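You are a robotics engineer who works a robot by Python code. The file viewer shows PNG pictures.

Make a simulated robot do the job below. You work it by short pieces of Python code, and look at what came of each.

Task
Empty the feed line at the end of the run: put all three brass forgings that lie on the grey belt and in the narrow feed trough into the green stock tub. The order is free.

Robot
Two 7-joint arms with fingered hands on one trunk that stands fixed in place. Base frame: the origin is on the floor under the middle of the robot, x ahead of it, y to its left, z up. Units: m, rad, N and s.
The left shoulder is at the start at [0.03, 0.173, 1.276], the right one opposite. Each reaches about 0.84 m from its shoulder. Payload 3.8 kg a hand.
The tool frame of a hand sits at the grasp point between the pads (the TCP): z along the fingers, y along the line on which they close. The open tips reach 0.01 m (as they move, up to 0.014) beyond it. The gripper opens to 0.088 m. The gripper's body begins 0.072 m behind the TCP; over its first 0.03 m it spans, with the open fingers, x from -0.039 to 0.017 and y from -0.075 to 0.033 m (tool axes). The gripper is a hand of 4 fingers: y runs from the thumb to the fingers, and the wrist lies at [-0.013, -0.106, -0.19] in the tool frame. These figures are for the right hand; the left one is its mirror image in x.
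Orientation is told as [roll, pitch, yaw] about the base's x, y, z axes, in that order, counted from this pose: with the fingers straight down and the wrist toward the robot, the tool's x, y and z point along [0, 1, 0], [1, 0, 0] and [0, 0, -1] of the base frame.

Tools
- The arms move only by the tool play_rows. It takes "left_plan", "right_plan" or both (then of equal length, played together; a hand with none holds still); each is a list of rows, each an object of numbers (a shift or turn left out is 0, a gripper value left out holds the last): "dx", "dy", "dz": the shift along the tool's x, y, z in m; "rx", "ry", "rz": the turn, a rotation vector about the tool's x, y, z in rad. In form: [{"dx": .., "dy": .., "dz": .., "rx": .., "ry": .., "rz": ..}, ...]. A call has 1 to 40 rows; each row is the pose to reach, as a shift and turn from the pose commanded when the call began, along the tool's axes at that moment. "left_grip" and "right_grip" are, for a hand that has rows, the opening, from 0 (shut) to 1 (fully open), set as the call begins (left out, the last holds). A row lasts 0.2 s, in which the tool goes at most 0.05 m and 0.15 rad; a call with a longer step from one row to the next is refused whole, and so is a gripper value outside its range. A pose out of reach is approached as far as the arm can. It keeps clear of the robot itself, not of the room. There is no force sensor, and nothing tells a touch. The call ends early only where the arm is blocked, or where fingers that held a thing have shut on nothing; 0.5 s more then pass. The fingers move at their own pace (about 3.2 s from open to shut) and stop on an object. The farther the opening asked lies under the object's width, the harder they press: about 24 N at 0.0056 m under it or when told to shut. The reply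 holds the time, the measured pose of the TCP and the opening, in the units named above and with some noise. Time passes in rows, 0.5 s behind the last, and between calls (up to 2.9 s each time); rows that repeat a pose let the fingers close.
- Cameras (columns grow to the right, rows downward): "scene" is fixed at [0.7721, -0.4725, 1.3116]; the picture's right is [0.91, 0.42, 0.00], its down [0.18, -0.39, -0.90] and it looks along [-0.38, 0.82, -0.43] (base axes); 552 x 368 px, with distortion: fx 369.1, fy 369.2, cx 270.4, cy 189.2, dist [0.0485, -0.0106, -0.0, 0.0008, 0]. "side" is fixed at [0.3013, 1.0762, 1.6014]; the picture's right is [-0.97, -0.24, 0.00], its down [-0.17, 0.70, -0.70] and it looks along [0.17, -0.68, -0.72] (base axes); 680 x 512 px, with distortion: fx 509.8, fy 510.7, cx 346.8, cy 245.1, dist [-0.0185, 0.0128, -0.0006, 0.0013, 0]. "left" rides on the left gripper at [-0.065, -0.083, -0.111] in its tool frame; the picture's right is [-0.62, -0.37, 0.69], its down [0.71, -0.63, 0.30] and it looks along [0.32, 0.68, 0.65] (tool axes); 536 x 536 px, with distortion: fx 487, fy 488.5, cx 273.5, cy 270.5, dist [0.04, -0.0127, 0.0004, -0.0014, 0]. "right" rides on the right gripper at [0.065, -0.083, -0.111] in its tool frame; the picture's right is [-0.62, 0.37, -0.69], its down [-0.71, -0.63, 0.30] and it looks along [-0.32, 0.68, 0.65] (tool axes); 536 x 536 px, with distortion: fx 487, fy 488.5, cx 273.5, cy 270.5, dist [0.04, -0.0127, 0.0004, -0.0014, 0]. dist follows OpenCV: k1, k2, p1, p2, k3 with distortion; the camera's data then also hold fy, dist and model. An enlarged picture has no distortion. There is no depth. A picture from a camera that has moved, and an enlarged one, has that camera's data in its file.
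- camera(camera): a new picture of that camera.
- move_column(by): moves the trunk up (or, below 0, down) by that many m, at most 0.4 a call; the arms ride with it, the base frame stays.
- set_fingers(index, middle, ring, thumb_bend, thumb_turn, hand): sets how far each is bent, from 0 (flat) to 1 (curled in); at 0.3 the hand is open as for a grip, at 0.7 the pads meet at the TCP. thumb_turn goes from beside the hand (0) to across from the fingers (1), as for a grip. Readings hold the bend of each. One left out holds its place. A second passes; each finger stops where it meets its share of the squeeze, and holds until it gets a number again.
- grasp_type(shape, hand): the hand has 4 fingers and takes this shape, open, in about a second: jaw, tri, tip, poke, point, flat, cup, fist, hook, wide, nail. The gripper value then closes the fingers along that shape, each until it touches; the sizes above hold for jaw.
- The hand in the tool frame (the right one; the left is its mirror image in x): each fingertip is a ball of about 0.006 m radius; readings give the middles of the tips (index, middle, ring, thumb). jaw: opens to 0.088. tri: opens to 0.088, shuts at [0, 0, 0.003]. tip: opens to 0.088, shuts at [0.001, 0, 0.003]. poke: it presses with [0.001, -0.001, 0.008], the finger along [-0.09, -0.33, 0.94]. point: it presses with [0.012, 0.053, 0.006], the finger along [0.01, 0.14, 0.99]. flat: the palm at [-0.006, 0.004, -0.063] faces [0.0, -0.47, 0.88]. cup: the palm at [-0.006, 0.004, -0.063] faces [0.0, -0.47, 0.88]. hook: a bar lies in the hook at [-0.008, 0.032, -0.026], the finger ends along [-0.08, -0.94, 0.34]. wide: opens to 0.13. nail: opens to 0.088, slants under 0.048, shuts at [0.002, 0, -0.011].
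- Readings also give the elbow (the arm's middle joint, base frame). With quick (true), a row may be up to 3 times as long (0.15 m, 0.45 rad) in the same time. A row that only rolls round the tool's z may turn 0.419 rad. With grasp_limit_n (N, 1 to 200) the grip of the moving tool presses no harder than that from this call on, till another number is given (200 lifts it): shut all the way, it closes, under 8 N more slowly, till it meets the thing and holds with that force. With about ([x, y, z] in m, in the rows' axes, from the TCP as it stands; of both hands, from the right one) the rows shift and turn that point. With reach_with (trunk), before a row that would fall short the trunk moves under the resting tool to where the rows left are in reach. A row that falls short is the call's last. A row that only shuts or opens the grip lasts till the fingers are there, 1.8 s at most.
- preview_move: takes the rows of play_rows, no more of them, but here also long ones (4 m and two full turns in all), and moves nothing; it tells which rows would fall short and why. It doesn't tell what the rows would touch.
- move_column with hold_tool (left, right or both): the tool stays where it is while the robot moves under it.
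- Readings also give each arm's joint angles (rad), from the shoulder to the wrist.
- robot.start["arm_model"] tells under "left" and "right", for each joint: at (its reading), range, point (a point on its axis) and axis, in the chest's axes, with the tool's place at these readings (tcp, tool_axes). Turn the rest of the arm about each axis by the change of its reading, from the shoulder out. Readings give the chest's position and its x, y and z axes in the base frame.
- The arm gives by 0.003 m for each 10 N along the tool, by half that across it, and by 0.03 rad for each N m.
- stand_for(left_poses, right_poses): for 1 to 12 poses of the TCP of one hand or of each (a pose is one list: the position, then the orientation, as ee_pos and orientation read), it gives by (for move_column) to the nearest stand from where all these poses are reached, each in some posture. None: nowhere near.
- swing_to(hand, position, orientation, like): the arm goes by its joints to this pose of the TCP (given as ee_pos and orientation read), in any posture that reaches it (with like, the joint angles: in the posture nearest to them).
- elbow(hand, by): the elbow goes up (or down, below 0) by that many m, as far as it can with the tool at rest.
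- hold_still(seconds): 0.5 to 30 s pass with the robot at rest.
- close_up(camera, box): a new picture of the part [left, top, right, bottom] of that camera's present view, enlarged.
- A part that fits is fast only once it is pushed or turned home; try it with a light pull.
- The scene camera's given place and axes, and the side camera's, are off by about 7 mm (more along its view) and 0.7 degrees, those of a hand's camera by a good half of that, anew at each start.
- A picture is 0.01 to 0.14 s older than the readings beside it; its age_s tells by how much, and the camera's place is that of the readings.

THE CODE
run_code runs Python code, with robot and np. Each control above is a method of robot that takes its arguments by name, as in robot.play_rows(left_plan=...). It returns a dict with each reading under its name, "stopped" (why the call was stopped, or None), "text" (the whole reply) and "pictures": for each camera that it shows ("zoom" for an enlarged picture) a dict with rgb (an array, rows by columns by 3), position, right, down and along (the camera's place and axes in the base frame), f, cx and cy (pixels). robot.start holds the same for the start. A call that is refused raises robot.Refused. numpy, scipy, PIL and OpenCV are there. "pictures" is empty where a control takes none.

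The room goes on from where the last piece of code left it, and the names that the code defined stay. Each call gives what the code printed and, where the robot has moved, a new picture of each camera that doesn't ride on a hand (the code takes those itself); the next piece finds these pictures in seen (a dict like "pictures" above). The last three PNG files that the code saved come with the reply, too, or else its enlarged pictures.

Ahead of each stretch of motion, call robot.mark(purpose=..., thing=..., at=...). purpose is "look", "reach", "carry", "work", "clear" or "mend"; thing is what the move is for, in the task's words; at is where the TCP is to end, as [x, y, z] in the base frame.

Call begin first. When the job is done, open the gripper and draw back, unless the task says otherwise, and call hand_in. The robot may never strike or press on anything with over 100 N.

Request:
begin()

```text
The code runs in /workdir/runs/start0.
time_s: 0.0
left_ee_pos: [0.4059, 0.4473, 1.1656]
left_orientation: [0.001, 0.0, 0.001]
left_opening: 0.0876
left_shape: jaw
left_bend: [0.3, 0.3, 0.3, 0.3, 0.97]
left_fingertips: [[-0.0046, 0.0484, 0.0019], [0.0081, 0.0498, 0.0032], [0.0226, 0.0499, 0.0002], [0.0, -0.0495, 0.0016]]
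left_joint angles: [0.728, 0.188, -0.003, 1.977, 0.637, 0.34, -1.384]
left_elbow: [0.1011, 0.3413, 1.544]
right_ee_pos: [0.5337, 0.1009, 1.1359]
right_orientation: [0.0, 0.0, 0.0]
right_opening: 0.0878
right_shape: jaw
right_bend: [0.3, 0.3, 0.3, 0.3, 0.97]
right_fingertips: [[0.0049, 0.0493, 0.0019], [-0.0091, 0.0499, 0.0035], [-0.0224, 0.05, -0.0003], [-0.0002, -0.0503, 0.0007]]
right_joint angles: [-0.677, 0.89, -0.138, 1.621, -1.18, 0.545, 1.511]
right_elbow: [0.2445, -0.076, 1.4962]
trunk travel left (down, up): [-0.282, 0.308]
chest position: [-0.0003, 0.0009, 1.2757]
chest axes: [[1.0, 0.0, -0.0003], [0.0, 1.0, -0.0002], [0.0003, 0.0002, 1.0]]
at 0 s; pictures: scene, side
```

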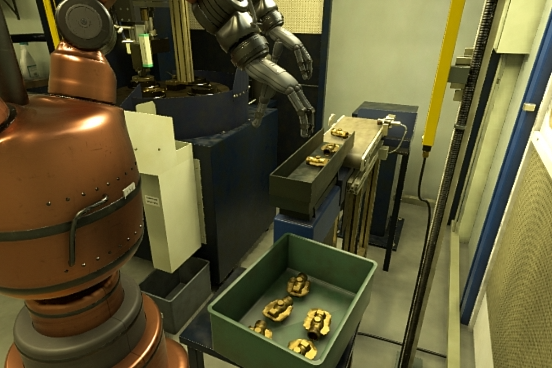

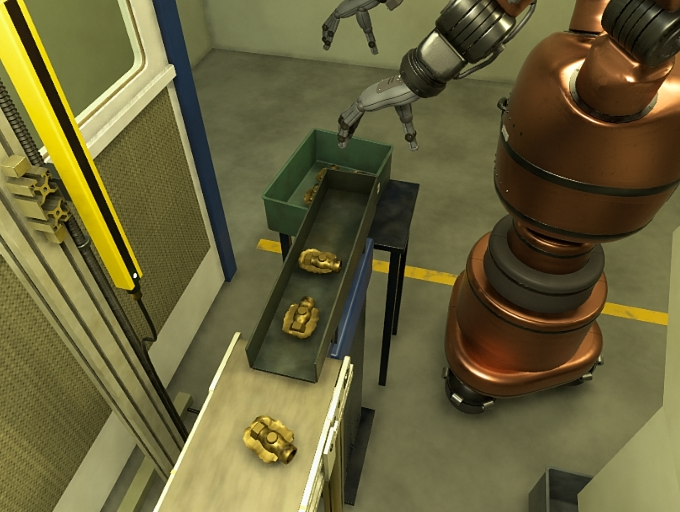

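```python
import cv2, json
from PIL import Image
S=robot.start
print(S.keys())
print({k:(v if k!='rgb' else v.shape) for k,v in S['pictures']['side'].items()})
print(S['arm_model'])
def save(p,n):
    Image.fromarray(np.asarray(p['rgb']).astype('uint8')).save(n)
z1=robot.close_up(camera='side',box=[230,220,390,380])['pictures']['zoom']; save(z1,'z1.png')
z2=robot.close_up(camera='side',box=[210,380,340,510])['pictures']['zoom']; save(z2,'z2.png')
z3=robot.close_up(camera='scene',box=[260,100,400,230])['pictures']['zoom']; save(z3,'z3.png')
print({k:(v if k!='rgb' else v.shape) for k,v in z1.items()})
```

```text
dict_keys(['stopped', 'text', 'time_s', 'left_ee_pos', 'left_orientation', 'left_opening', 'left_shape', 'left_bend', 'left_fingertips', 'left_joint angles', 'left_elbow', 'right_ee_pos', 'right_orientation', 'right_opening', 'right_shape', 'right_bend', 'right_fingertips', 'right_joint angles', 'right_elbow', 'trunk travel left (down, up)', 'chest position', 'chest axes', 'pictures', 'arm_model'])
{'position': array([0.3013, 1.0762, 1.6014]), 'right': array([-0.97  , -0.2433,  0.    ]), 'down': array([-0.1747,  0.6965, -0.696 ]), 'along': array([ 0.1693, -0.6751, -0.718 ]), 'f': 509.8, 'cx': 346.8, 'cy': 245.1, 'fy': 510.7, 'dist': array([-0.0185,  0.0128, -0.0006,  0.0013,  0.    ]), 'model': 'radial', 'age_s': 0.099, 'rgb': (512, 680, 3)}
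{'left': {'at': [0.72693, 0.18815, -0.00367, 1.97711, 0.63652, 0.33982, -1.38422], 'range': [[-2.25147, 2.25147], [-1.46608, 2.05949], [-2.56563, 2.56563], [0.03491, 2.56563], [-2.86234, 2.86234], [-2.00713, 2.00713], [-3.00197, 3.00197]], 'point': [[0.0297, 0.119, -0.1483], [0.0297, 0.1732, 0.0003], [0.0432, 0.2171, 0.0854], [0.1006, 0.339, 0.2699], [0.1742, 0.3928, 0.2248], [0.2991, 0.459, 0.08], [0.3412, 0.459, 0.0241]], 'axis': [[-0.0002, 0.3428, 0.9394], [-0.6646, 0.7019, -0.2563], [-0.1396, -0.4535, -0.8803], [-0.6672, 0.6999, -0.2548], [-0.6169, -0.3275, 0.7156], [-0.7847, 0.1856, -0.5915], [-0.602, -0.0001, 0.7985]], 'slides': [False, False, False, False, False, False, False], 'tcp': [0.405, 0.4465, -0.1098], 'tool_axes': [[0.0001, 1.0, 0.0002], [1.0, -0.0001, 0.0002], [0.0002, 0.0002, -1.0]]}, 'right': {'at': [-0.67754, 0.89099, -0.13788, 1.62106, -1.18054, 0.54489, 1.51093], 'range': [[-2.25147, 2.25147], [-1.46608, 2.05949], [-2.56563, 2.56563], [0.03491, 2.56563], [-2.86234, 2.86234], [-2.00713, 2.00713], [-3.00197, 3.00197]], 'point': [[0.0297, -0.1194, -0.1483], [0.0297, -0.1736, 0.0002], [0.0883, -0.1502, 0.0736], [0.2452, -0.0767, 0.2224], [0.3192, -0.0179, 0.185], [0.4285, 0.0868, 0.0507], [0.4707, 0.0868, -0.0052]], 'axis': [[0.0002, 0.3431, -0.9393], [-0.627, 0.7318, 0.2671], [0.6057, 0.2423, 0.758], [-0.5537, 0.8124, 0.1828], [0.5404, 0.5175, -0.6635], [-0.7966, 0.0607, -0.6015], [0.6026, 0.0001, -0.7981]], 'slides': [False, False, False, False, False, False, False], 'tcp': [0.5346, 0.0995, -0.139], 'tool_axes': [[0.0006, 1.0, 0.0006], [1.0, -0.0006, 0.001], [0.001, 0.0006, -1.0]]}}
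{'position': array([0.3013, 1.0762, 1.6014]), 'right': array([-0.97  , -0.2433,  0.    ]), 'down': array([-0.1747,  0.6965, -0.696 ]), 'along': array([ 0.1693, -0.6751, -0.718 ]), 'f': 1633.1, 'cx': 458.5, 'cy': 80.2, 'age_s': 0.099, 'rgb': (513, 680, 3)}
at 0 s; pictures: z1.png, z2.png, z3.png
```

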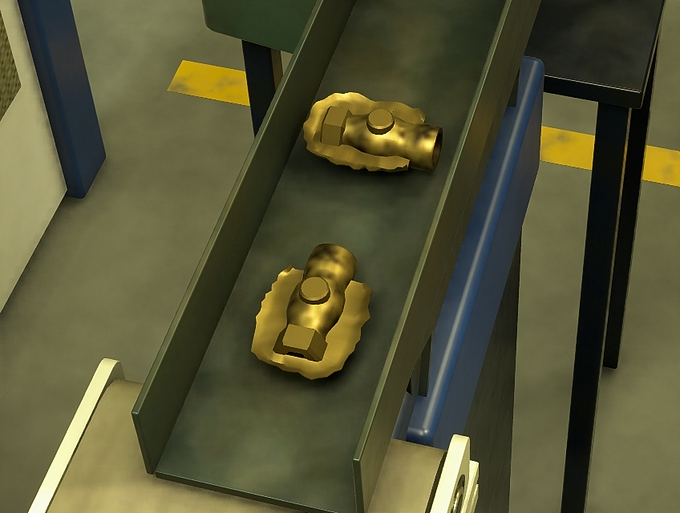

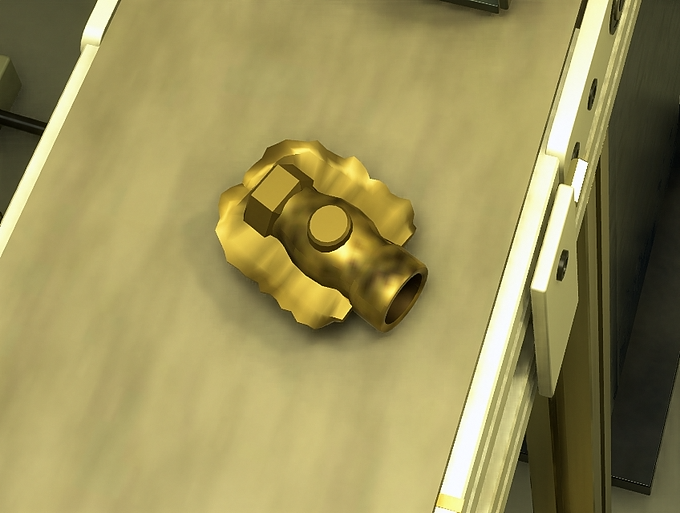

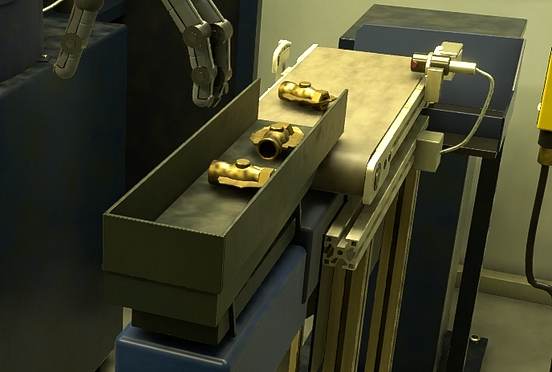

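```python
L0=robot.camera(camera='left')['pictures']['left']; save(L0,'l.png')
R0=robot.camera(camera='right')['pictures']['right']; save(R0,'r.png')
z4=robot.close_up(camera='scene',box=[190,210,400,368])['pictures']['zoom']; save(z4,'z4.png')
for p in (L0,R0,z4,z3,z2): print({k:(v if k!='rgb' else v.shape) for k,v in p.items()})
```

```text
{'position': array([0.3215, 0.3814, 1.278 ]), 'right': array([-0.3678, -0.6207, -0.6924]), 'down': array([-0.6297,  0.7142, -0.3057]), 'along': array([ 0.6842,  0.3235, -0.6535]), 'f': 487.0, 'cx': 273.5, 'cy': 270.5, 'fy': 488.5, 'dist': array([ 0.04  , -0.0127,  0.0004, -0.0014,  0.    ]), 'model': 'radial', 'age_s': 0.036, 'rgb': (536, 536, 3)}
{'position': array([0.4513, 0.1648, 1.2463]), 'right': array([ 0.3664, -0.62  ,  0.6938]), 'down': array([-0.6312, -0.7135, -0.3042]), 'along': array([ 0.6836, -0.3265, -0.6528]), 'f': 487.0, 'cx': 273.5, 'cy': 270.5, 'fy': 488.5, 'dist': array([ 0.04  , -0.0127,  0.0004, -0.0014,  0.    ]), 'model': 'radial', 'age_s': 0.036, 'rgb': (536, 536, 3)}
{'position': array([ 0.7721, -0.4725,  1.3116]), 'right': array([0.9086, 0.4177, 0.    ]), 'down': array([ 0.1807, -0.3931, -0.9015]), 'along': array([-0.3766,  0.8191, -0.4327]), 'f': 880.0, 'cx': 218.1, 'cy': -49.4, 'age_s': 0.072, 'rgb': (372, 552, 3)}
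{'position': array([ 0.7721, -0.4725,  1.3116]), 'right': array([0.9086, 0.4177, 0.    ]), 'down': array([ 0.1807, -0.3931, -0.9015]), 'along': array([-0.3766,  0.8191, -0.4327]), 'f': 1059.6, 'cx': 106.0, 'cy': 255.2, 'age_s': 0.072, 'rgb': (372, 552, 3)}
{'position': array([0.3013, 1.0762, 1.6014]), 'right': array([-0.97  , -0.2433,  0.    ]), 'down': array([-0.1747,  0.6965, -0.696 ]), 'along': array([ 0.1693, -0.6751, -0.718 ]), 'f': 1992.1, 'cx': 622.7, 'cy': -527.2, 'age_s': 0.099, 'rgb': (513, 680, 3)}
at 0 s; pictures: l.png, r.png, z4.png
```

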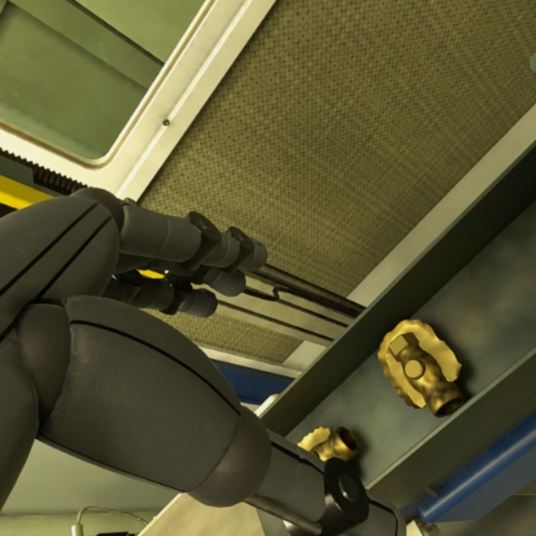

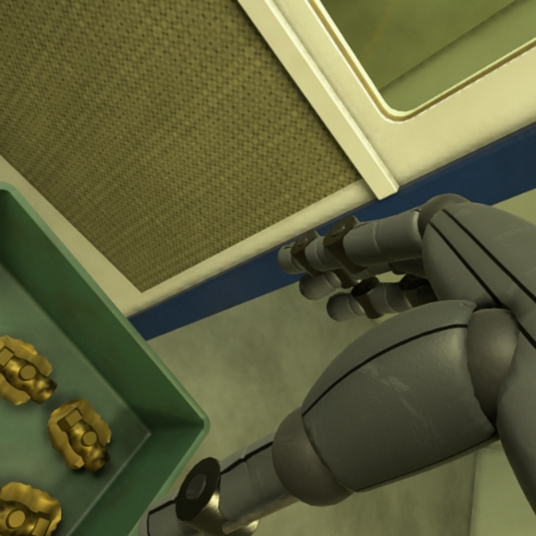

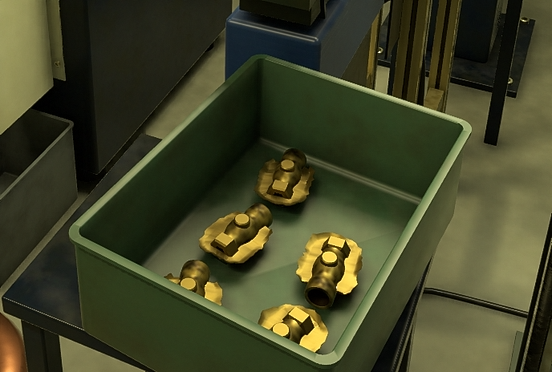

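```python
def ray(p,u,v):
    if 'dist' in p:
        K=np.array([[p['f'],0,p['cx']],[0,p.get('fy',p['f']),p['cy']],[0,0,1]])
        x,y=cv2.undistortPoints(np.array([[[u,v]]],float),K,np.array(p['dist']))[0,0]
    else:
        x,y=(u-p['cx'])/p['f'],(v-p['cy'])/p['f']
    d=x*np.array(p['right'])+y*np.array(p['down'])+np.array(p['along'])
    return np.array(p['position']),d/np.linalg.norm(d)
def tri(*obs):
    A=np.zeros((3,3));b=np.zeros(3);rs=[]
    for o in obs:
        c,d=ray(*o);M=np.eye(3)-np.outer(d,d);A+=M;b+=M@c;rs.append((c,M))
    X=np.linalg.solve(A,b)
    return X.round(4),[round(float(np.linalg.norm(M@(X-c))),4) for c,M in rs]
def onz(p,u,v,z):
    c,d=ray(p,u,v);return (c+d*(z-c[2])/d[2]).round(4)
def proj(p,X):
    X=np.asarray(X,float)-p['position']
    x,y,z=X@p['right'],X@p['down'],X@p['along']
    x,y=x/z,y/z
    if 'dist' in p:
        k1,k2,p1,p2,k3=p['dist'];r=x*x+y*y;s=1+k1*r+k2*r*r+k3*r**3
        x,y=x*s+2*p1*x*y+p2*(r+2*x*x),y*s+p1*(r+2*y*y)+2*p2*x*y
    return np.stack([p['f']*x+p['cx'],p.get('fy',p['f'])*y+p['cy']],-1)
z5=robot.close_up(camera='scene',box=[290,120,365,172])['pictures']['zoom']; 
Image.fromarray(z5['rgb']).resize((1104,744),Image.LANCZOS).save('z5.png')
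z6=robot.close_up(camera='left',box=[290,290,490,490])['pictures']['zoom']; save(z6,'z6.png')
z7=robot.close_up(camera='side',box=[250,115,420,245])['pictures']['zoom']; save(z7,'z7.png')
print(z5['rgb'].shape,z6['rgb'].shape,z7['rgb'].shape)
```

```text
(372, 552, 3) (536, 536, 3) (513, 680, 3)
at 0 s; pictures: z5.png, z6.png, z7.png
```

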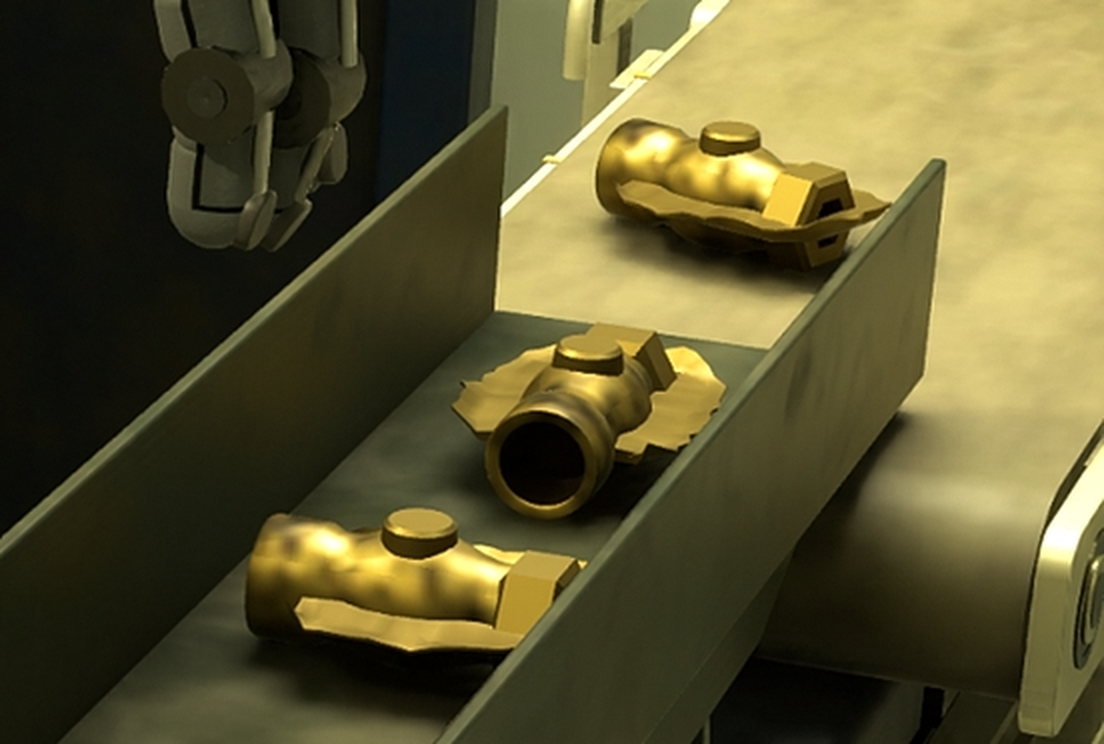

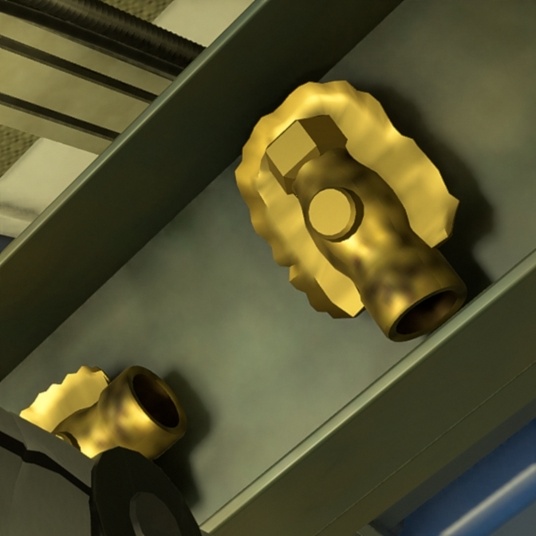

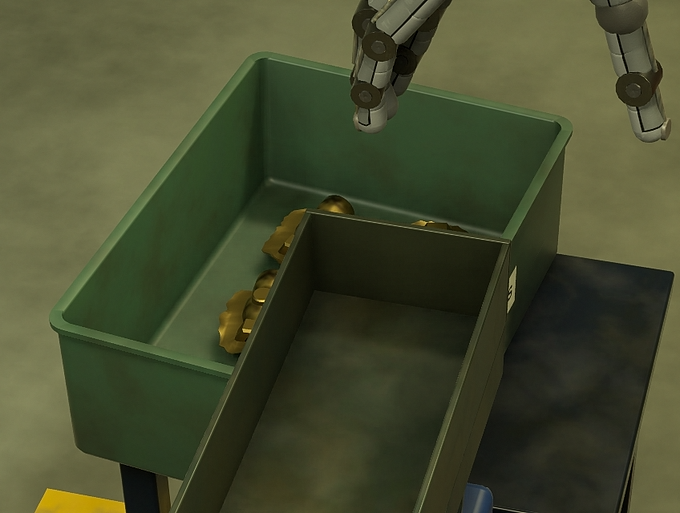

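```python
h=lambda u,v:(z5,u/2,v/2)
print('A boss (far in trough)',tri((z1,380,118),h(420,522),(z6,331,212)), tri((z1,380,118),h(420,522)),tri((z1,380,118),(z6,331,212)),tri(h(420,522),(z6,331,212)))
print('B boss',tri((z1,314,288),h(588,346)))
print('C boss',tri((z2,328,224),h(730,131)))
print('A hex top',tri((z1,335,116),h(541,565),(z6,291,147)))
print('B hex top',tri((z1,299,337),h(620,336)))
print('C hex top',tri((z2,275,187),h(815,172)))
print('B mouth',tri((z6,155,400),h(540,462)))
print('trough near wall top belt end',tri((z1,357,460),h(502,105)))
print('trough far wall top belt end',tri((z1,135,413),h(939,160)))
print('trough near wall floor belt end',tri((z1,360,512),h(496,312)))
print('trough far wall floor belt end',tri((z1,150,473),h(922,378)))
print('trough end near top',tri((z7,508,241),(z3,104,213)))
print('trough end far top',tri((z7,307,210),(z3,224,237)))
print('tub corners', tri((z7,52,322),(z4,470,124)), tri((z7,257,54),(z4,333,366)), tri((z7,571,121),(z4,71,232)))
print('tub corner', tri((z7,257,54),(z4,333,366),(R0,208,422)),tri((z7,52,322),(z4,470,124),(R0,8,185)))
```

```text
A boss (far in trough) (array([0.4879, 0.4889, 0.9386]), [0.0055, 0.0069, 0.0018]) (array([0.4868, 0.4897, 0.9382]), [0.0061, 0.0061]) (array([0.4924, 0.4897, 0.9357]), [0.001, 0.001]) (array([0.4848, 0.4858, 0.9414]), [0.0037, 0.0037])
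B boss (array([0.4864, 0.6103, 0.9383]), [0.0065, 0.0065])
C boss (array([0.4637, 0.8165, 0.9291]), [0.007, 0.007])
A hex top (array([0.5138, 0.4888, 0.9337]), [0.0059, 0.0074, 0.0021])
B hex top (array([0.4862, 0.6368, 0.9326]), [0.0064, 0.0064])
C hex top (array([0.4879, 0.8069, 0.9243]), [0.0065, 0.0065])
B mouth (array([0.485 , 0.5714, 0.9265]), [0.0043, 0.0043])
trough near wall top belt end (array([0.4335, 0.7112, 0.9593]), [0.0059, 0.0059])
trough far wall top belt end (array([0.5377, 0.7132, 0.9595]), [0.0067, 0.0067])
trough near wall floor belt end (array([0.4354, 0.7092, 0.909 ]), [0.0055, 0.0055])
trough far wall floor belt end (array([0.5385, 0.7132, 0.9069]), [0.0063, 0.0063])
trough end near top (array([0.4356, 0.2667, 0.9596]), [0.0049, 0.0049])
trough end far top (array([0.5417, 0.2669, 0.9587]), [0.0054, 0.0054])
tub corners (array([0.7127, 0.2313, 0.8156]), [0.007, 0.007]) (array([ 0.6776, -0.0738,  0.8165]), [0.0054, 0.0054]) (array([ 0.4532, -0.0459,  0.8186]), [0.0028, 0.0028])
tub corner (array([ 0.6774, -0.0734,  0.8161]), [0.0056, 0.0053, 0.0007]) (array([0.714 , 0.2264, 0.8156]), [0.0078, 0.0075, 0.004])
at 0 s; pictures: none, as the robot has not moved
```

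```python
from scipy.spatial.transform import Rotation as Rot
from PIL import ImageDraw
R00=np.array([[0,1,0],[1,0,0],[0,0,-1.]]).T
def Rof(o): return Rot.from_euler('xyz',o).as_matrix()@R00
def tips(r,hand):
    return np.array(r[hand+'_ee_pos'])+np.array(r[hand+'_fingertips'])@Rof(r[hand+'_orientation']).T
def mark(p,pts,n,scale=1,rad=3):
    im=Image.fromarray(np.asarray(p['rgb']).astype('uint8'))
    if scale!=1: im=im.resize((int(im.width*scale),int(im.height*scale)),Image.LANCZOS)
    d=ImageDraw.Draw(im)
    for i,X in enumerate(pts):
        u,v=proj(p,X)*scale
        d.ellipse([u-rad,v-rad,u+rad,v+rad],outline='red'); d.text((u+4,v),str(i),fill='cyan')
    im.save(n)
TL,TR=tips(S,'left'),tips(S,'right')
print(TL,TR)
z8=robot.close_up(camera='side',box=[320,70,440,160])['pictures']['zoom']; mark(z8,TL,'z8.png',1.5)
z9=robot.close_up(camera='side',box=[300,0,415,85])['pictures']['zoom']; mark(z9,TR,'z9.png',1.5)
z10=robot.close_up(camera='scene',box=[200,30,365,145])['pictures']['zoom']; mark(z10,np.vstack([TL,TR]),'z10.png',2)
```

```text
[[0.45430457 0.4427503  1.1636954 ]
 [0.45569187 0.45545299 1.1624081 ]
 [0.45577737 0.46995008 1.1654226 ]
 [0.35640002 0.4472521  1.164     ]] [[0.583  0.1058 1.134 ]
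 [0.5836 0.0918 1.1324]
 [0.5837 0.0785 1.1362]
 [0.4834 0.1007 1.1352]]
at 0 s; pictures: z8.png, z9.png, z10.png
```

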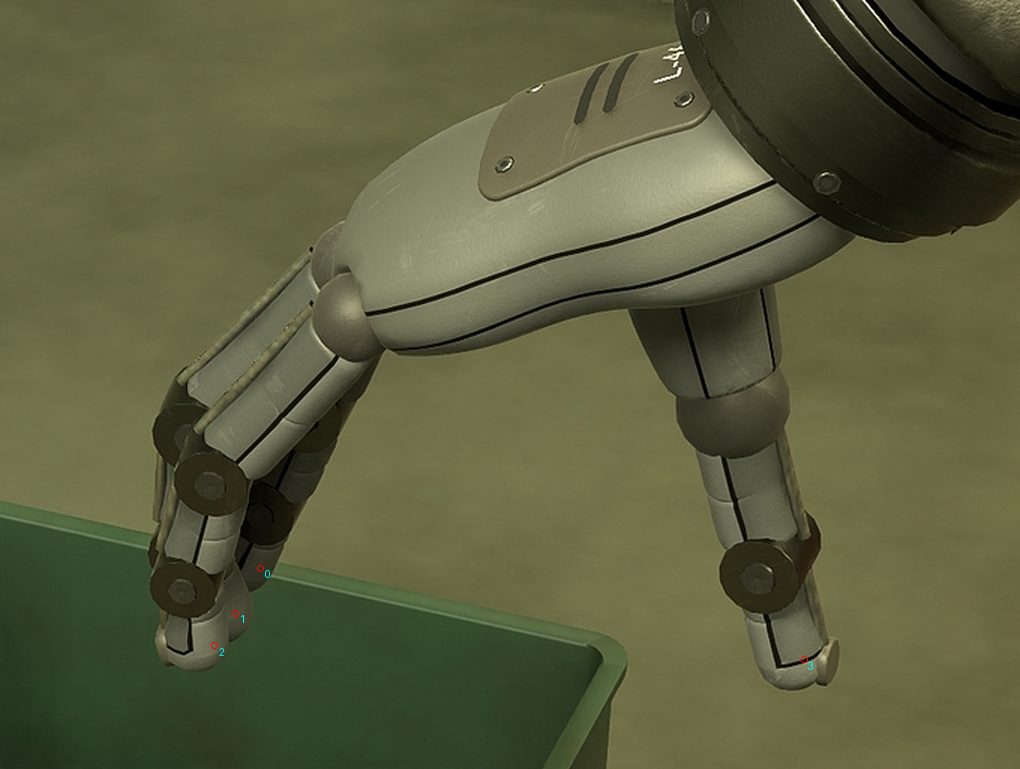

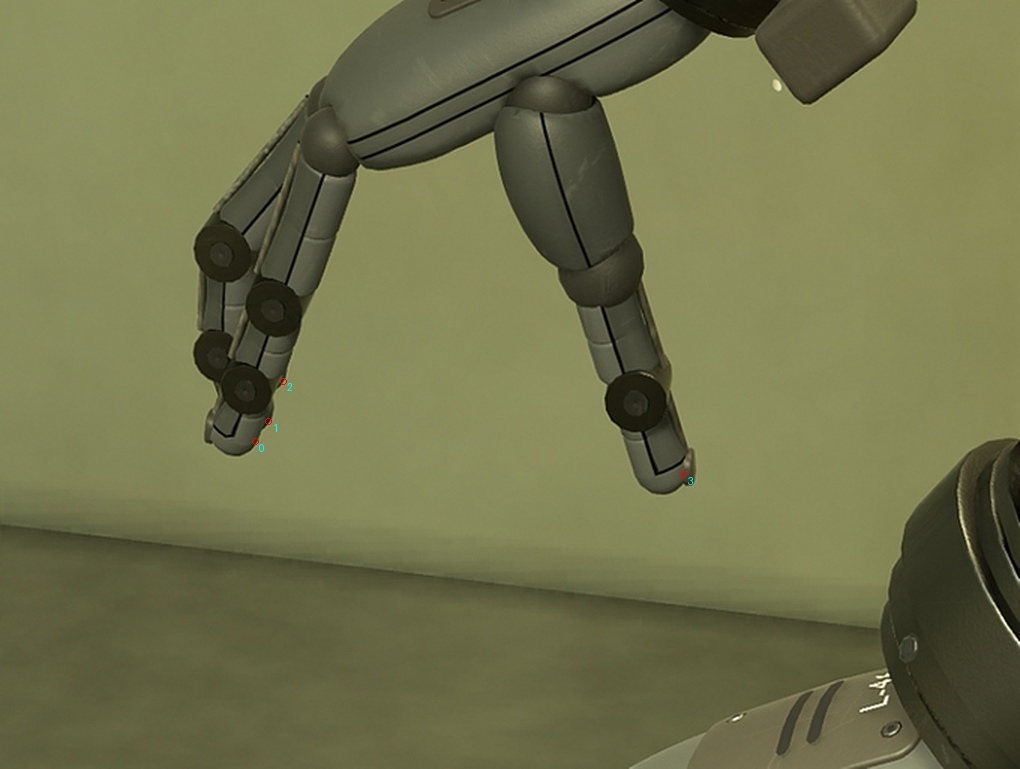

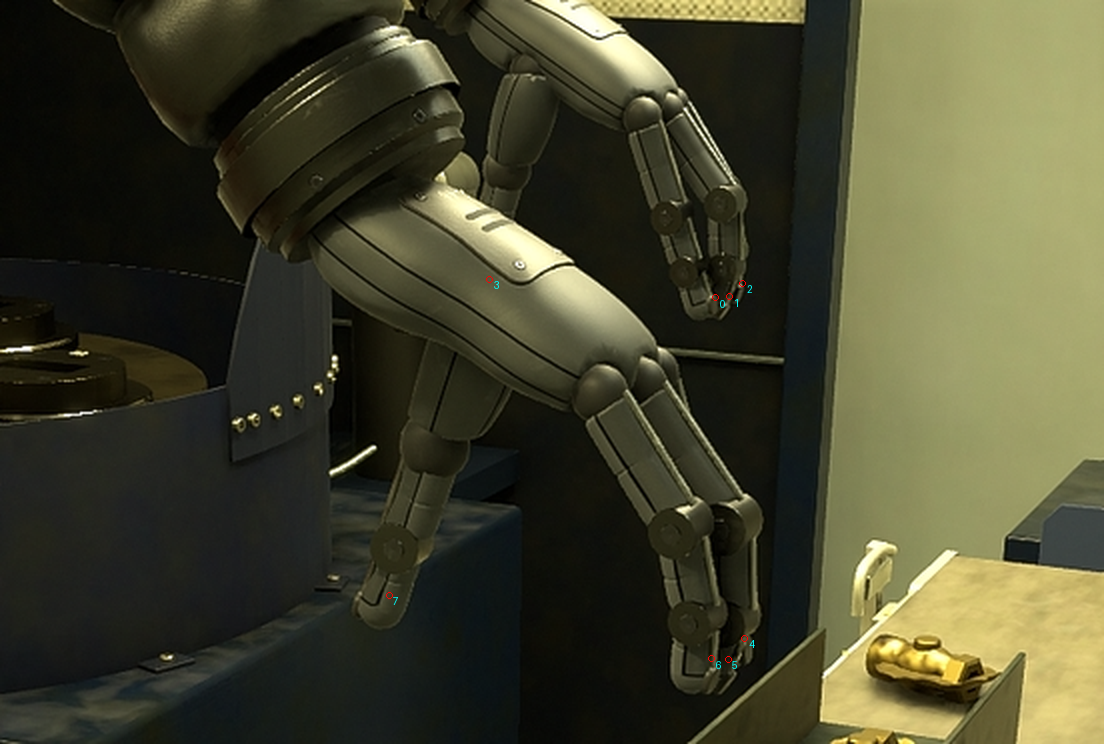

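```python
z11=robot.close_up(camera='left',box=[150,200,290,340])['pictures']['zoom']; mark(z11,TL,'z11.png',1.5)
z12=robot.close_up(camera='right',box=[260,200,400,340])['pictures']['zoom']; mark(z12,TR,'z12.png',1.5)
z13=robot.close_up(camera='side',box=[255,243,385,343])['pictures']['zoom']; mark(z13,[],'z13.png',2)
```

```text
at 0 s; pictures: z11.png, z12.png, z13.png
```

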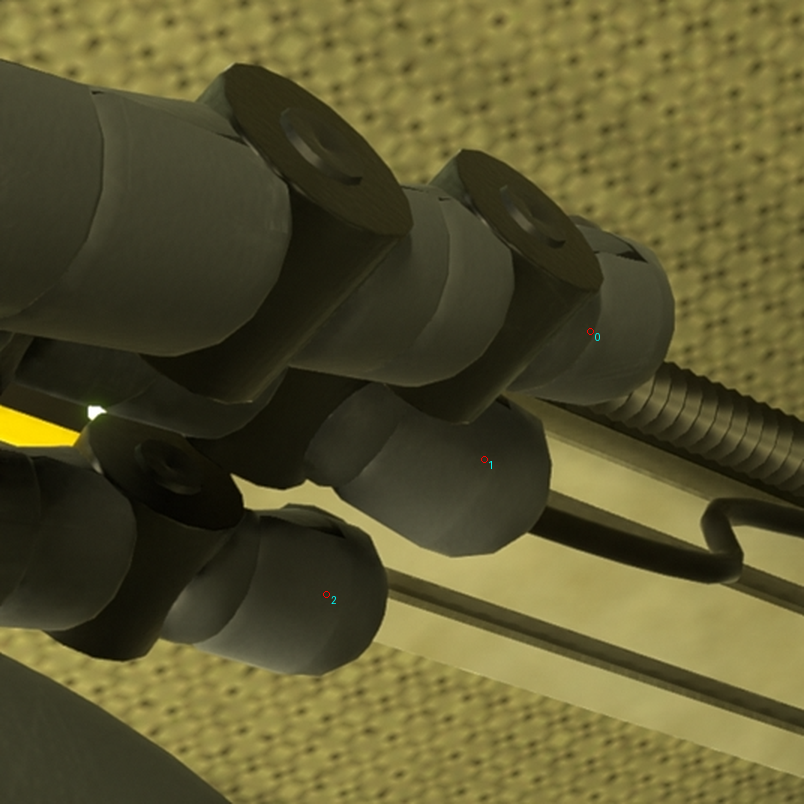

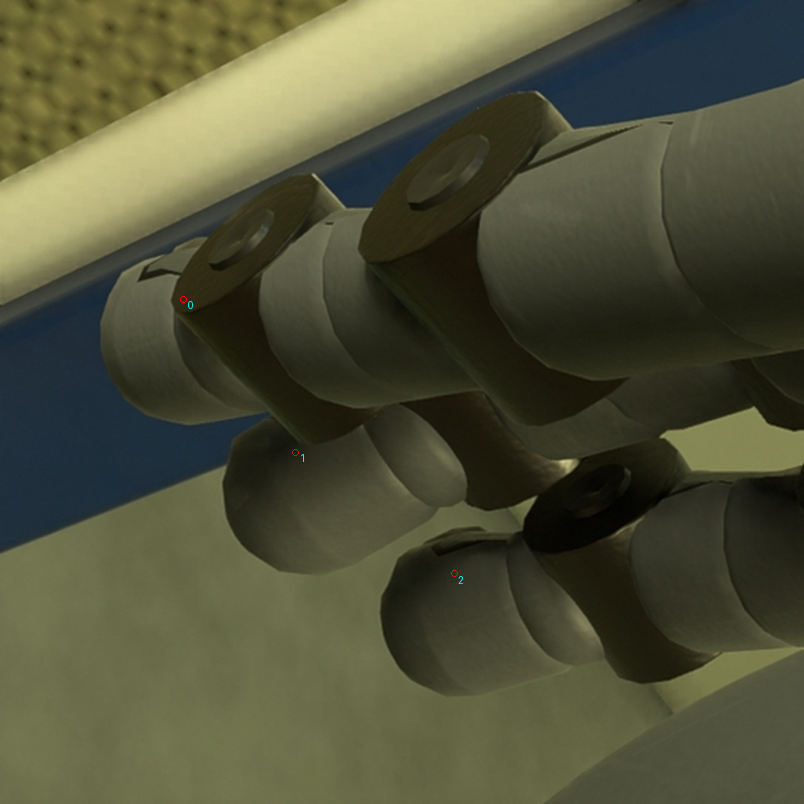

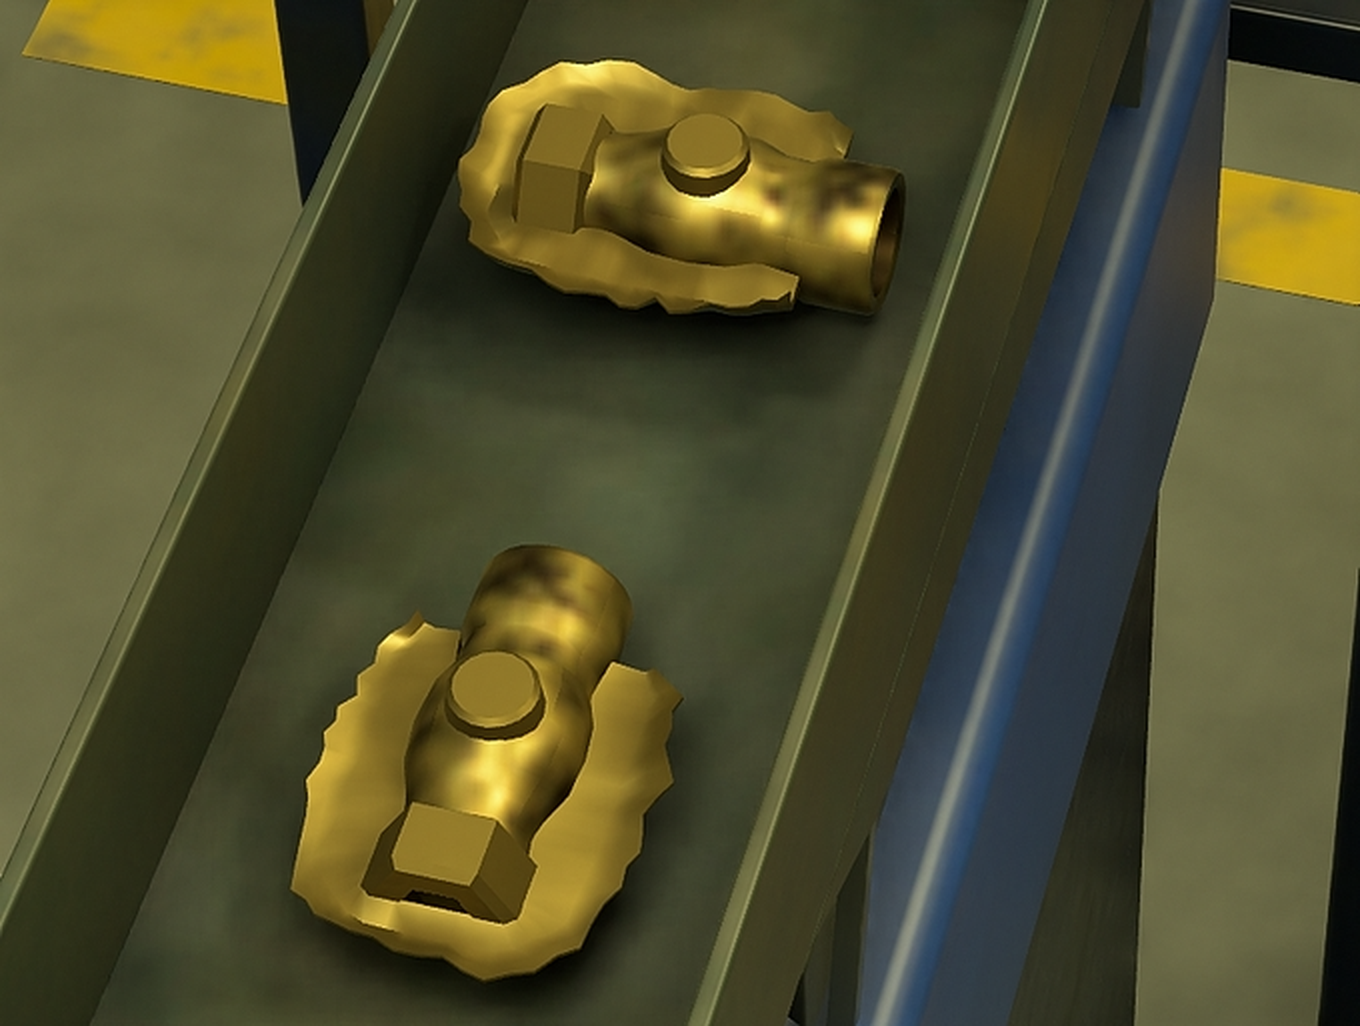

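```python
from scipy.optimize import least_squares
camof={id(p):c for c,ps in dict(side=[z1,z2,z7,z8,z9,z13,S['pictures']['side']],scene=[z3,z4,z5,z10,S['pictures']['scene']],left=[L0,z6,z11],right=[R0,z12]).items() for p in ps}
names=['side','scene','left','right']
def corr(p,x,c=None):
    c=c or camof[id(p)]; i=names.index(c); t=x[6*i:6*i+3]; w=x[6*i+3:6*i+6]
    B=np.array([p['right'],p['down'],p['along']]).T
    B2=B@Rot.from_rotvec(w).as_matrix()
    q=dict(p); q['position']=np.array(p['position'])+B@t; q['right'],q['down'],q['along']=B2.T
    return q
s=lambda p,k,u,v:(p,u/k,v/k)
known=[(TL[2],s(z8,1.5,196,640)),(TL[3],s(z8,1.5,791,655)),(TR[0],s(z9,1.5,235,431)),(TR[3],s(z9,1.5,661,466)),
(TR[3],s(z10,2,381,604)),(TR[2],s(z10,2,696,668)),(TL[0],s(z10,2,702,303)),
(TL[0],s(z11,1.5,585,313)),(TL[1],s(z11,1.5,467,472)),(TL[2],s(z11,1.5,305,591)),
(TR[0],s(z12,1.5,190,335)),(TR[1],s(z12,1.5,306,491)),(TR[2],s(z12,1.5,463,614))]
feat={'Aboss':[s(z13,2,706,144),h(420,522),(z6,331,212)],
'Bboss':[s(z13,2,494,687),h(588,346)],'Cboss':[(z2,328,224),h(730,131)],
'Ahex':[s(z13,2,563,137),h(541,565),(z6,291,147)],'Bhex':[s(z13,2,444,844),h(620,336)],'Chex':[(z2,275,187),h(815,172)],
'tn':[(z1,357,460),h(502,105)],'tf':[(z1,135,413),h(939,160)],'tnb':[(z1,360,512),h(496,312)],'tfb':[(z1,150,473),h(922,378)],
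'en':[(z7,508,241),(z3,104,213)],'ef':[(z7,307,210),(z3,224,237)],
'tub1':[(z7,257,54),(z4,333,366),(R0,208,422)],'tub2':[(z7,52,322),(z4,470,124),(R0,8,185)],'tub3':[(z7,571,121),(z4,71,232)]}
def BA():
    keys=list(feat)
    X0=np.concatenate([np.zeros(24)]+[tri(*feat[k])[0] for k in keys])
    def res(x):
        r=[]
        for i in range(4):
            k=1 if i<2 else .55
            r+=list(x[6*i:6*i+3]/(k*np.array([.004,.004,.007])))+list(x[6*i+3:6*i+6]/(k*.008))
        def e(X,o,sg):
            c,d=ray(corr(o[0],x),o[1],o[2]);v=X-c;return list((v-d*(v@d))/sg)
        for X,o in known: r+=e(X,o,.0012)
        for j,k in enumerate(keys):
            for o in feat[k]: r+=e(x[24+3*j:27+3*j],o,.003 if k.startswith('tub') else .0007)
        return np.array(r)
    sol=least_squares(res,X0,x_scale=.01)
    return sol.x[:24],{k:sol.x[24+3*j:27+3*j].round(4) for j,k in enumerate(keys)},sol
CX,P,sol=BA()
print(CX.reshape(4,6).round(4),sol.cost)
for k in P: print(k,P[k])
```

```text
[[ 0.0008 -0.0009  0.0089  0.0004  0.0034  0.002 ]
 [-0.0007 -0.003  -0.008  -0.0038  0.0068 -0.0016]
 [ 0.0008  0.0001  0.0008 -0.0027  0.0002  0.0018]
 [-0.0005 -0.0022 -0.0012  0.0005 -0.0008 -0.0009]] 9.800000352307066
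Aboss [0.4885 0.4891 0.9389]
Bboss [0.489  0.6082 0.9392]
Cboss [0.4678 0.8126 0.9299]
Ahex [0.5143 0.4888 0.9339]
Bhex [0.4891 0.6345 0.9334]
Chex [0.492  0.8028 0.925 ]
tn [0.4368 0.7088 0.9603]
tf [0.541  0.7096 0.9602]
tnb [0.4389 0.7065 0.91  ]
tfb [0.542  0.7094 0.9076]
en [0.4356 0.2688 0.9599]
ef [0.542  0.2676 0.9589]
tub1 [ 0.6778 -0.0742  0.8141]
tub2 [0.7148 0.2265 0.8156]
tub3 [ 0.452  -0.046   0.8166]
at 0 s; pictures: none, as the robot has not moved
```

```python
C=lambda p,c=None:corr(p,CX,c)
def ctri(*obs): return tri(*[(C(o[0]),o[1],o[2]) for o in obs])
print('A flash corner +y',ctri(s(z13,2,797,277),h(300,600),(z6,364,309)))
print('A flash corner -y',ctri(s(z13,2,853,133),(z6,459,203)))
print('A mouth',ctri(s(z13,2,888,240),(z6,428,313)))
print('B flash corner',ctri(s(z13,2,682,695),h(452,405)))
print('B mouth',ctri((z6,157,402),h(540,462)))
def ortho(p,cx,cy,z,half=.07,px=5000,lab=True):
    n=int(2*half*px); g=(np.arange(n)-n/2)/px
    X=np.stack([cx-g[:,None]+0*g[None,:],cy-g[None,:]+0*g[:,None],np.full((n,n),z)],-1)
    uv=proj(p,X).astype('float32')
    im=cv2.remap(np.asarray(p['rgb']).astype('uint8'),uv[...,0],uv[...,1],cv2.INTER_CUBIC)
    im=Image.fromarray(im);d=ImageDraw.Draw(im,'RGBA')
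    for k in range(int((cx-half)*100),int((cx+half)*100)+2):
        v=n/2-(k/100-cx)*px; d.line([0,v,n,v],fill=(0,255,255,70)); d.text((2,v),'x%.2f'%(k/100),fill='white')
    for k in range(int((cy-half)*100)-1,int((cy+half)*100)+2):
        u=n/2-(k/100-cy)*px; d.line([u,0,u,n],fill=(0,255,255,70)); d.text((u,2),'%.2f'%(k/100),fill='white')
    return im
def cat(ims,n):
    W=sum(i.width for i in ims);o=Image.new('RGB',(W,max(i.height for i in ims)));x=0
    for i in ims:o.paste(i,(x,0));x+=i.width
    o.save(n)
cat([ortho(C(z13),.489,.489,.921),ortho(C(z6),.489,.489,.921)],'oA.png')
cat([ortho(C(z13),.489,.61,.921),ortho(C(z2),.468,.812,.912)],'oB.png')
```

```text
A flash corner +y (array([0.467 , 0.4998, 0.9187]), [0.0037, 0.0073, 0.0051])
A flash corner -y (array([0.4716, 0.4635, 0.9209]), [0.0023, 0.0023])
A mouth (array([0.4565, 0.489 , 0.9224]), [0.0002, 0.0002])
B flash corner (array([0.4633, 0.5936, 0.9264]), [0.0002, 0.0002])
B mouth (array([0.4886, 0.5761, 0.9229]), [0.0001, 0.0001])
at 0 s; pictures: oA.png, oB.png
```

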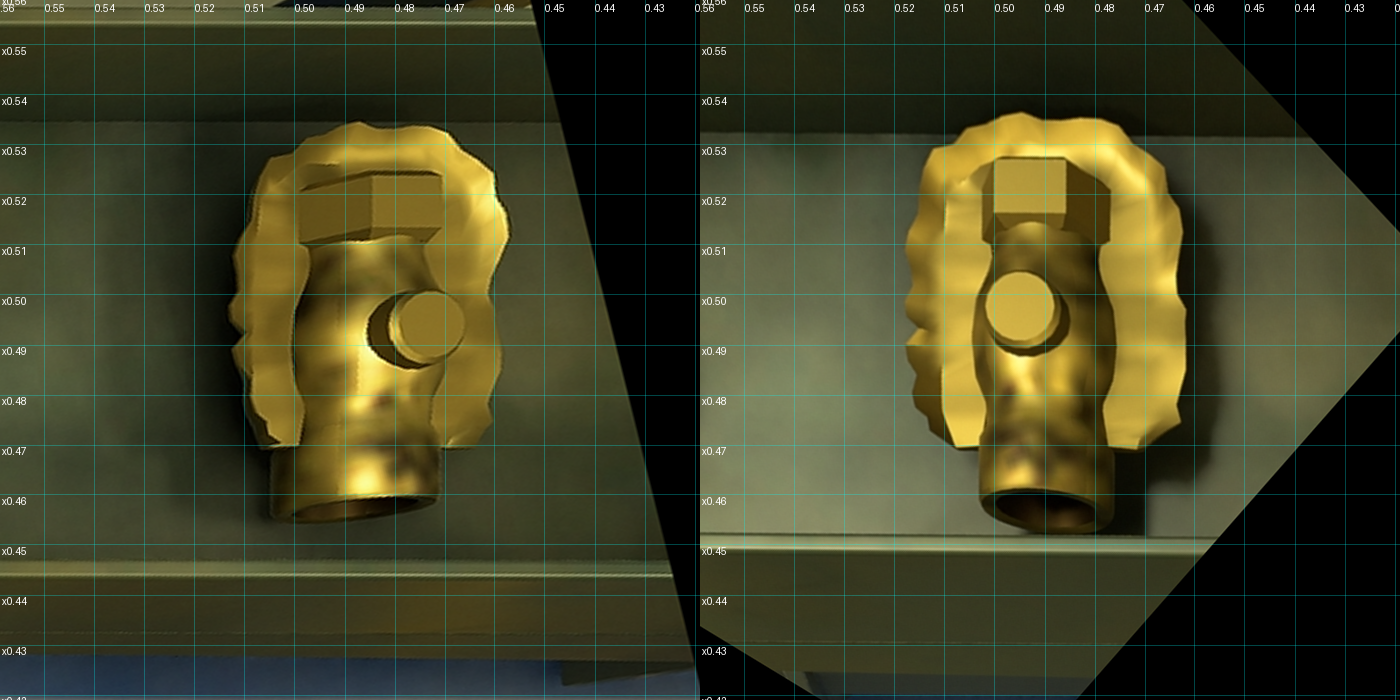

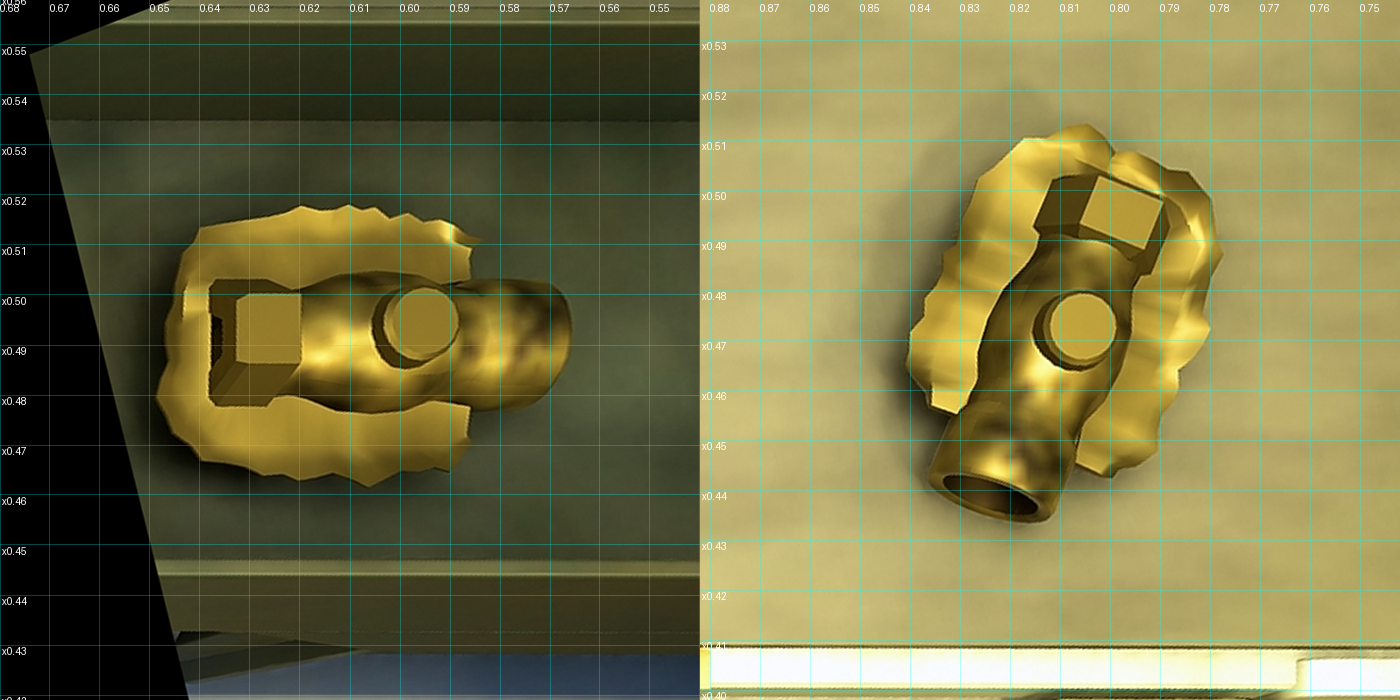

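```python
z14=robot.close_up(camera='scene',box=[225,265,375,368])['pictures']['zoom']; camof[id(z14)]='scene'; mark(z14,[],'z14.png',2)
z15=robot.close_up(camera='right',box=[0,316,220,536])['pictures']['zoom']; camof[id(z15)]='right'; mark(z15,[],'z15.png',1.5)
```

```text
at 0 s; pictures: z14.png, z15.png
```

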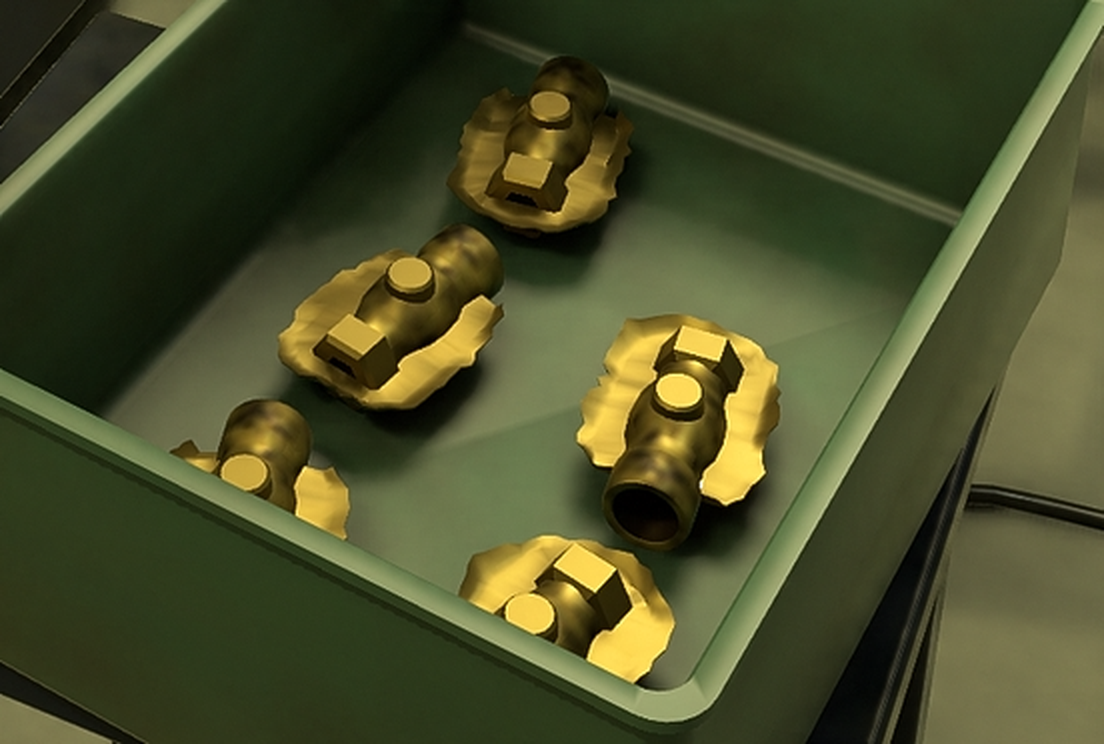

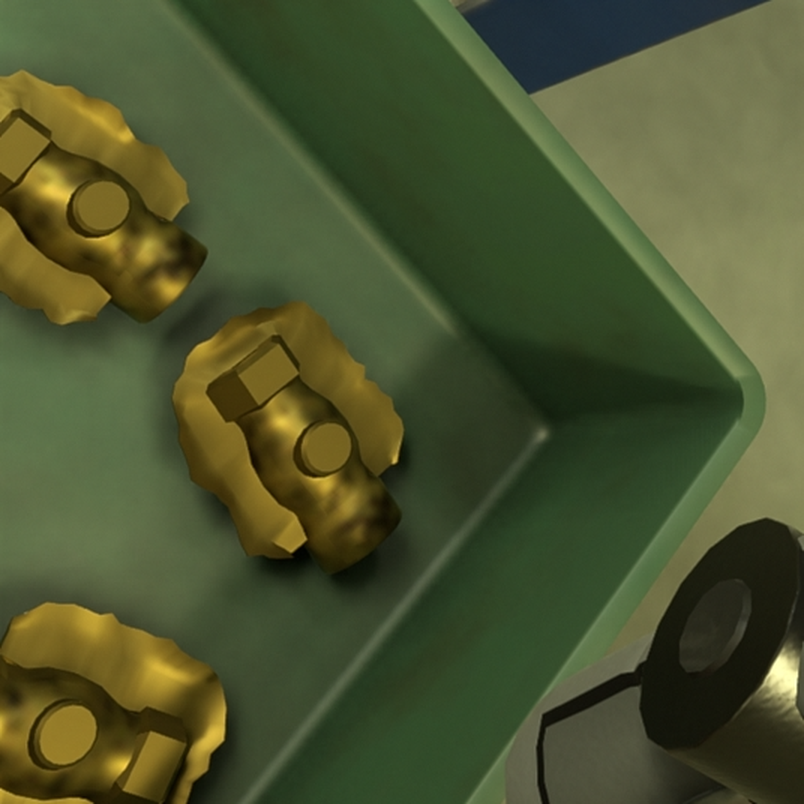

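```python
feat['s1']=[s(z14,2,678,390),s(z15,1.5,101,207)]
feat['s2']=[s(z14,2,529,612),s(z15,1.5,326,447)]
feat['s3']=[s(z14,2,243,472),s(z15,1.5,66,733)]
feat['tubfloor']=[(z7,270,181),s(z15,1.5,543,434)]
CX,P,sol=BA()
print(CX.reshape(4,6).round(4),sol.cost)
for k in P: print(k,P[k])
zb=np.mean([P[k][2] for k in('s1','s2','s3')]);print(zb)
print(onz(C(z14),409/2,272/2,zb),onz(C(z14),550/2,105/2,zb), 'floor corner',onz(C(z14),467/2,30/2,zb-.031),'rim',onz(C(z4),256,57,.815))
cat([ortho(C(z4),.58,.09,zb-.016,half=.18,px=2000),ortho(C(R0),.58,.09,zb-.016,half=.18,px=2000)],'oT.png')
cat([ortho(C(z4),.58,.09,.815,half=.18,px=2000),ortho(C(z7),.58,.09,.815,half=.18,px=2000)],'oT2.png')
```

```text
[[ 0.001  -0.001   0.0091  0.0003  0.003   0.0024]
 [-0.0008 -0.0031 -0.0074 -0.0038  0.0072 -0.0034]
 [ 0.0008  0.0001  0.0011 -0.0027 -0.0002  0.0019]
 [-0.0005 -0.0023 -0.0026 -0.0006 -0.001  -0.0017]] 10.231632983547048
Aboss [0.4886 0.4892 0.9391]
Bboss [0.489  0.6083 0.9395]
Cboss [0.4679 0.8126 0.9303]
Ahex [0.5144 0.4889 0.9341]
Bhex [0.4892 0.6346 0.9337]
Chex [0.492  0.8029 0.9254]
tn [0.4369 0.7089 0.9606]
tf [0.541  0.7097 0.9606]
tnb [0.4391 0.7066 0.9103]
tfb [0.542  0.7095 0.908 ]
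en [0.4358 0.2689 0.9599]
ef [0.5421 0.2679 0.9591]
tub1 [ 0.6777 -0.074   0.8142]
tub2 [0.7146 0.2269 0.8157]
tub3 [ 0.4524 -0.0456  0.8166]
s1 [0.6273 0.0886 0.741 ]
s2 [ 0.6162 -0.0011  0.7412]
s3 [0.5284 0.0098 0.7411]
tubfloor [ 0.669  -0.0659  0.7151]
0.7411
[0.5394 0.0999 0.7411] [0.5511 0.1896 0.7411] floor corner [0.498  0.2515 0.7101] rim [0.4897 0.252  0.815 ]
at 0 s; pictures: oT.png, oT2.png
```

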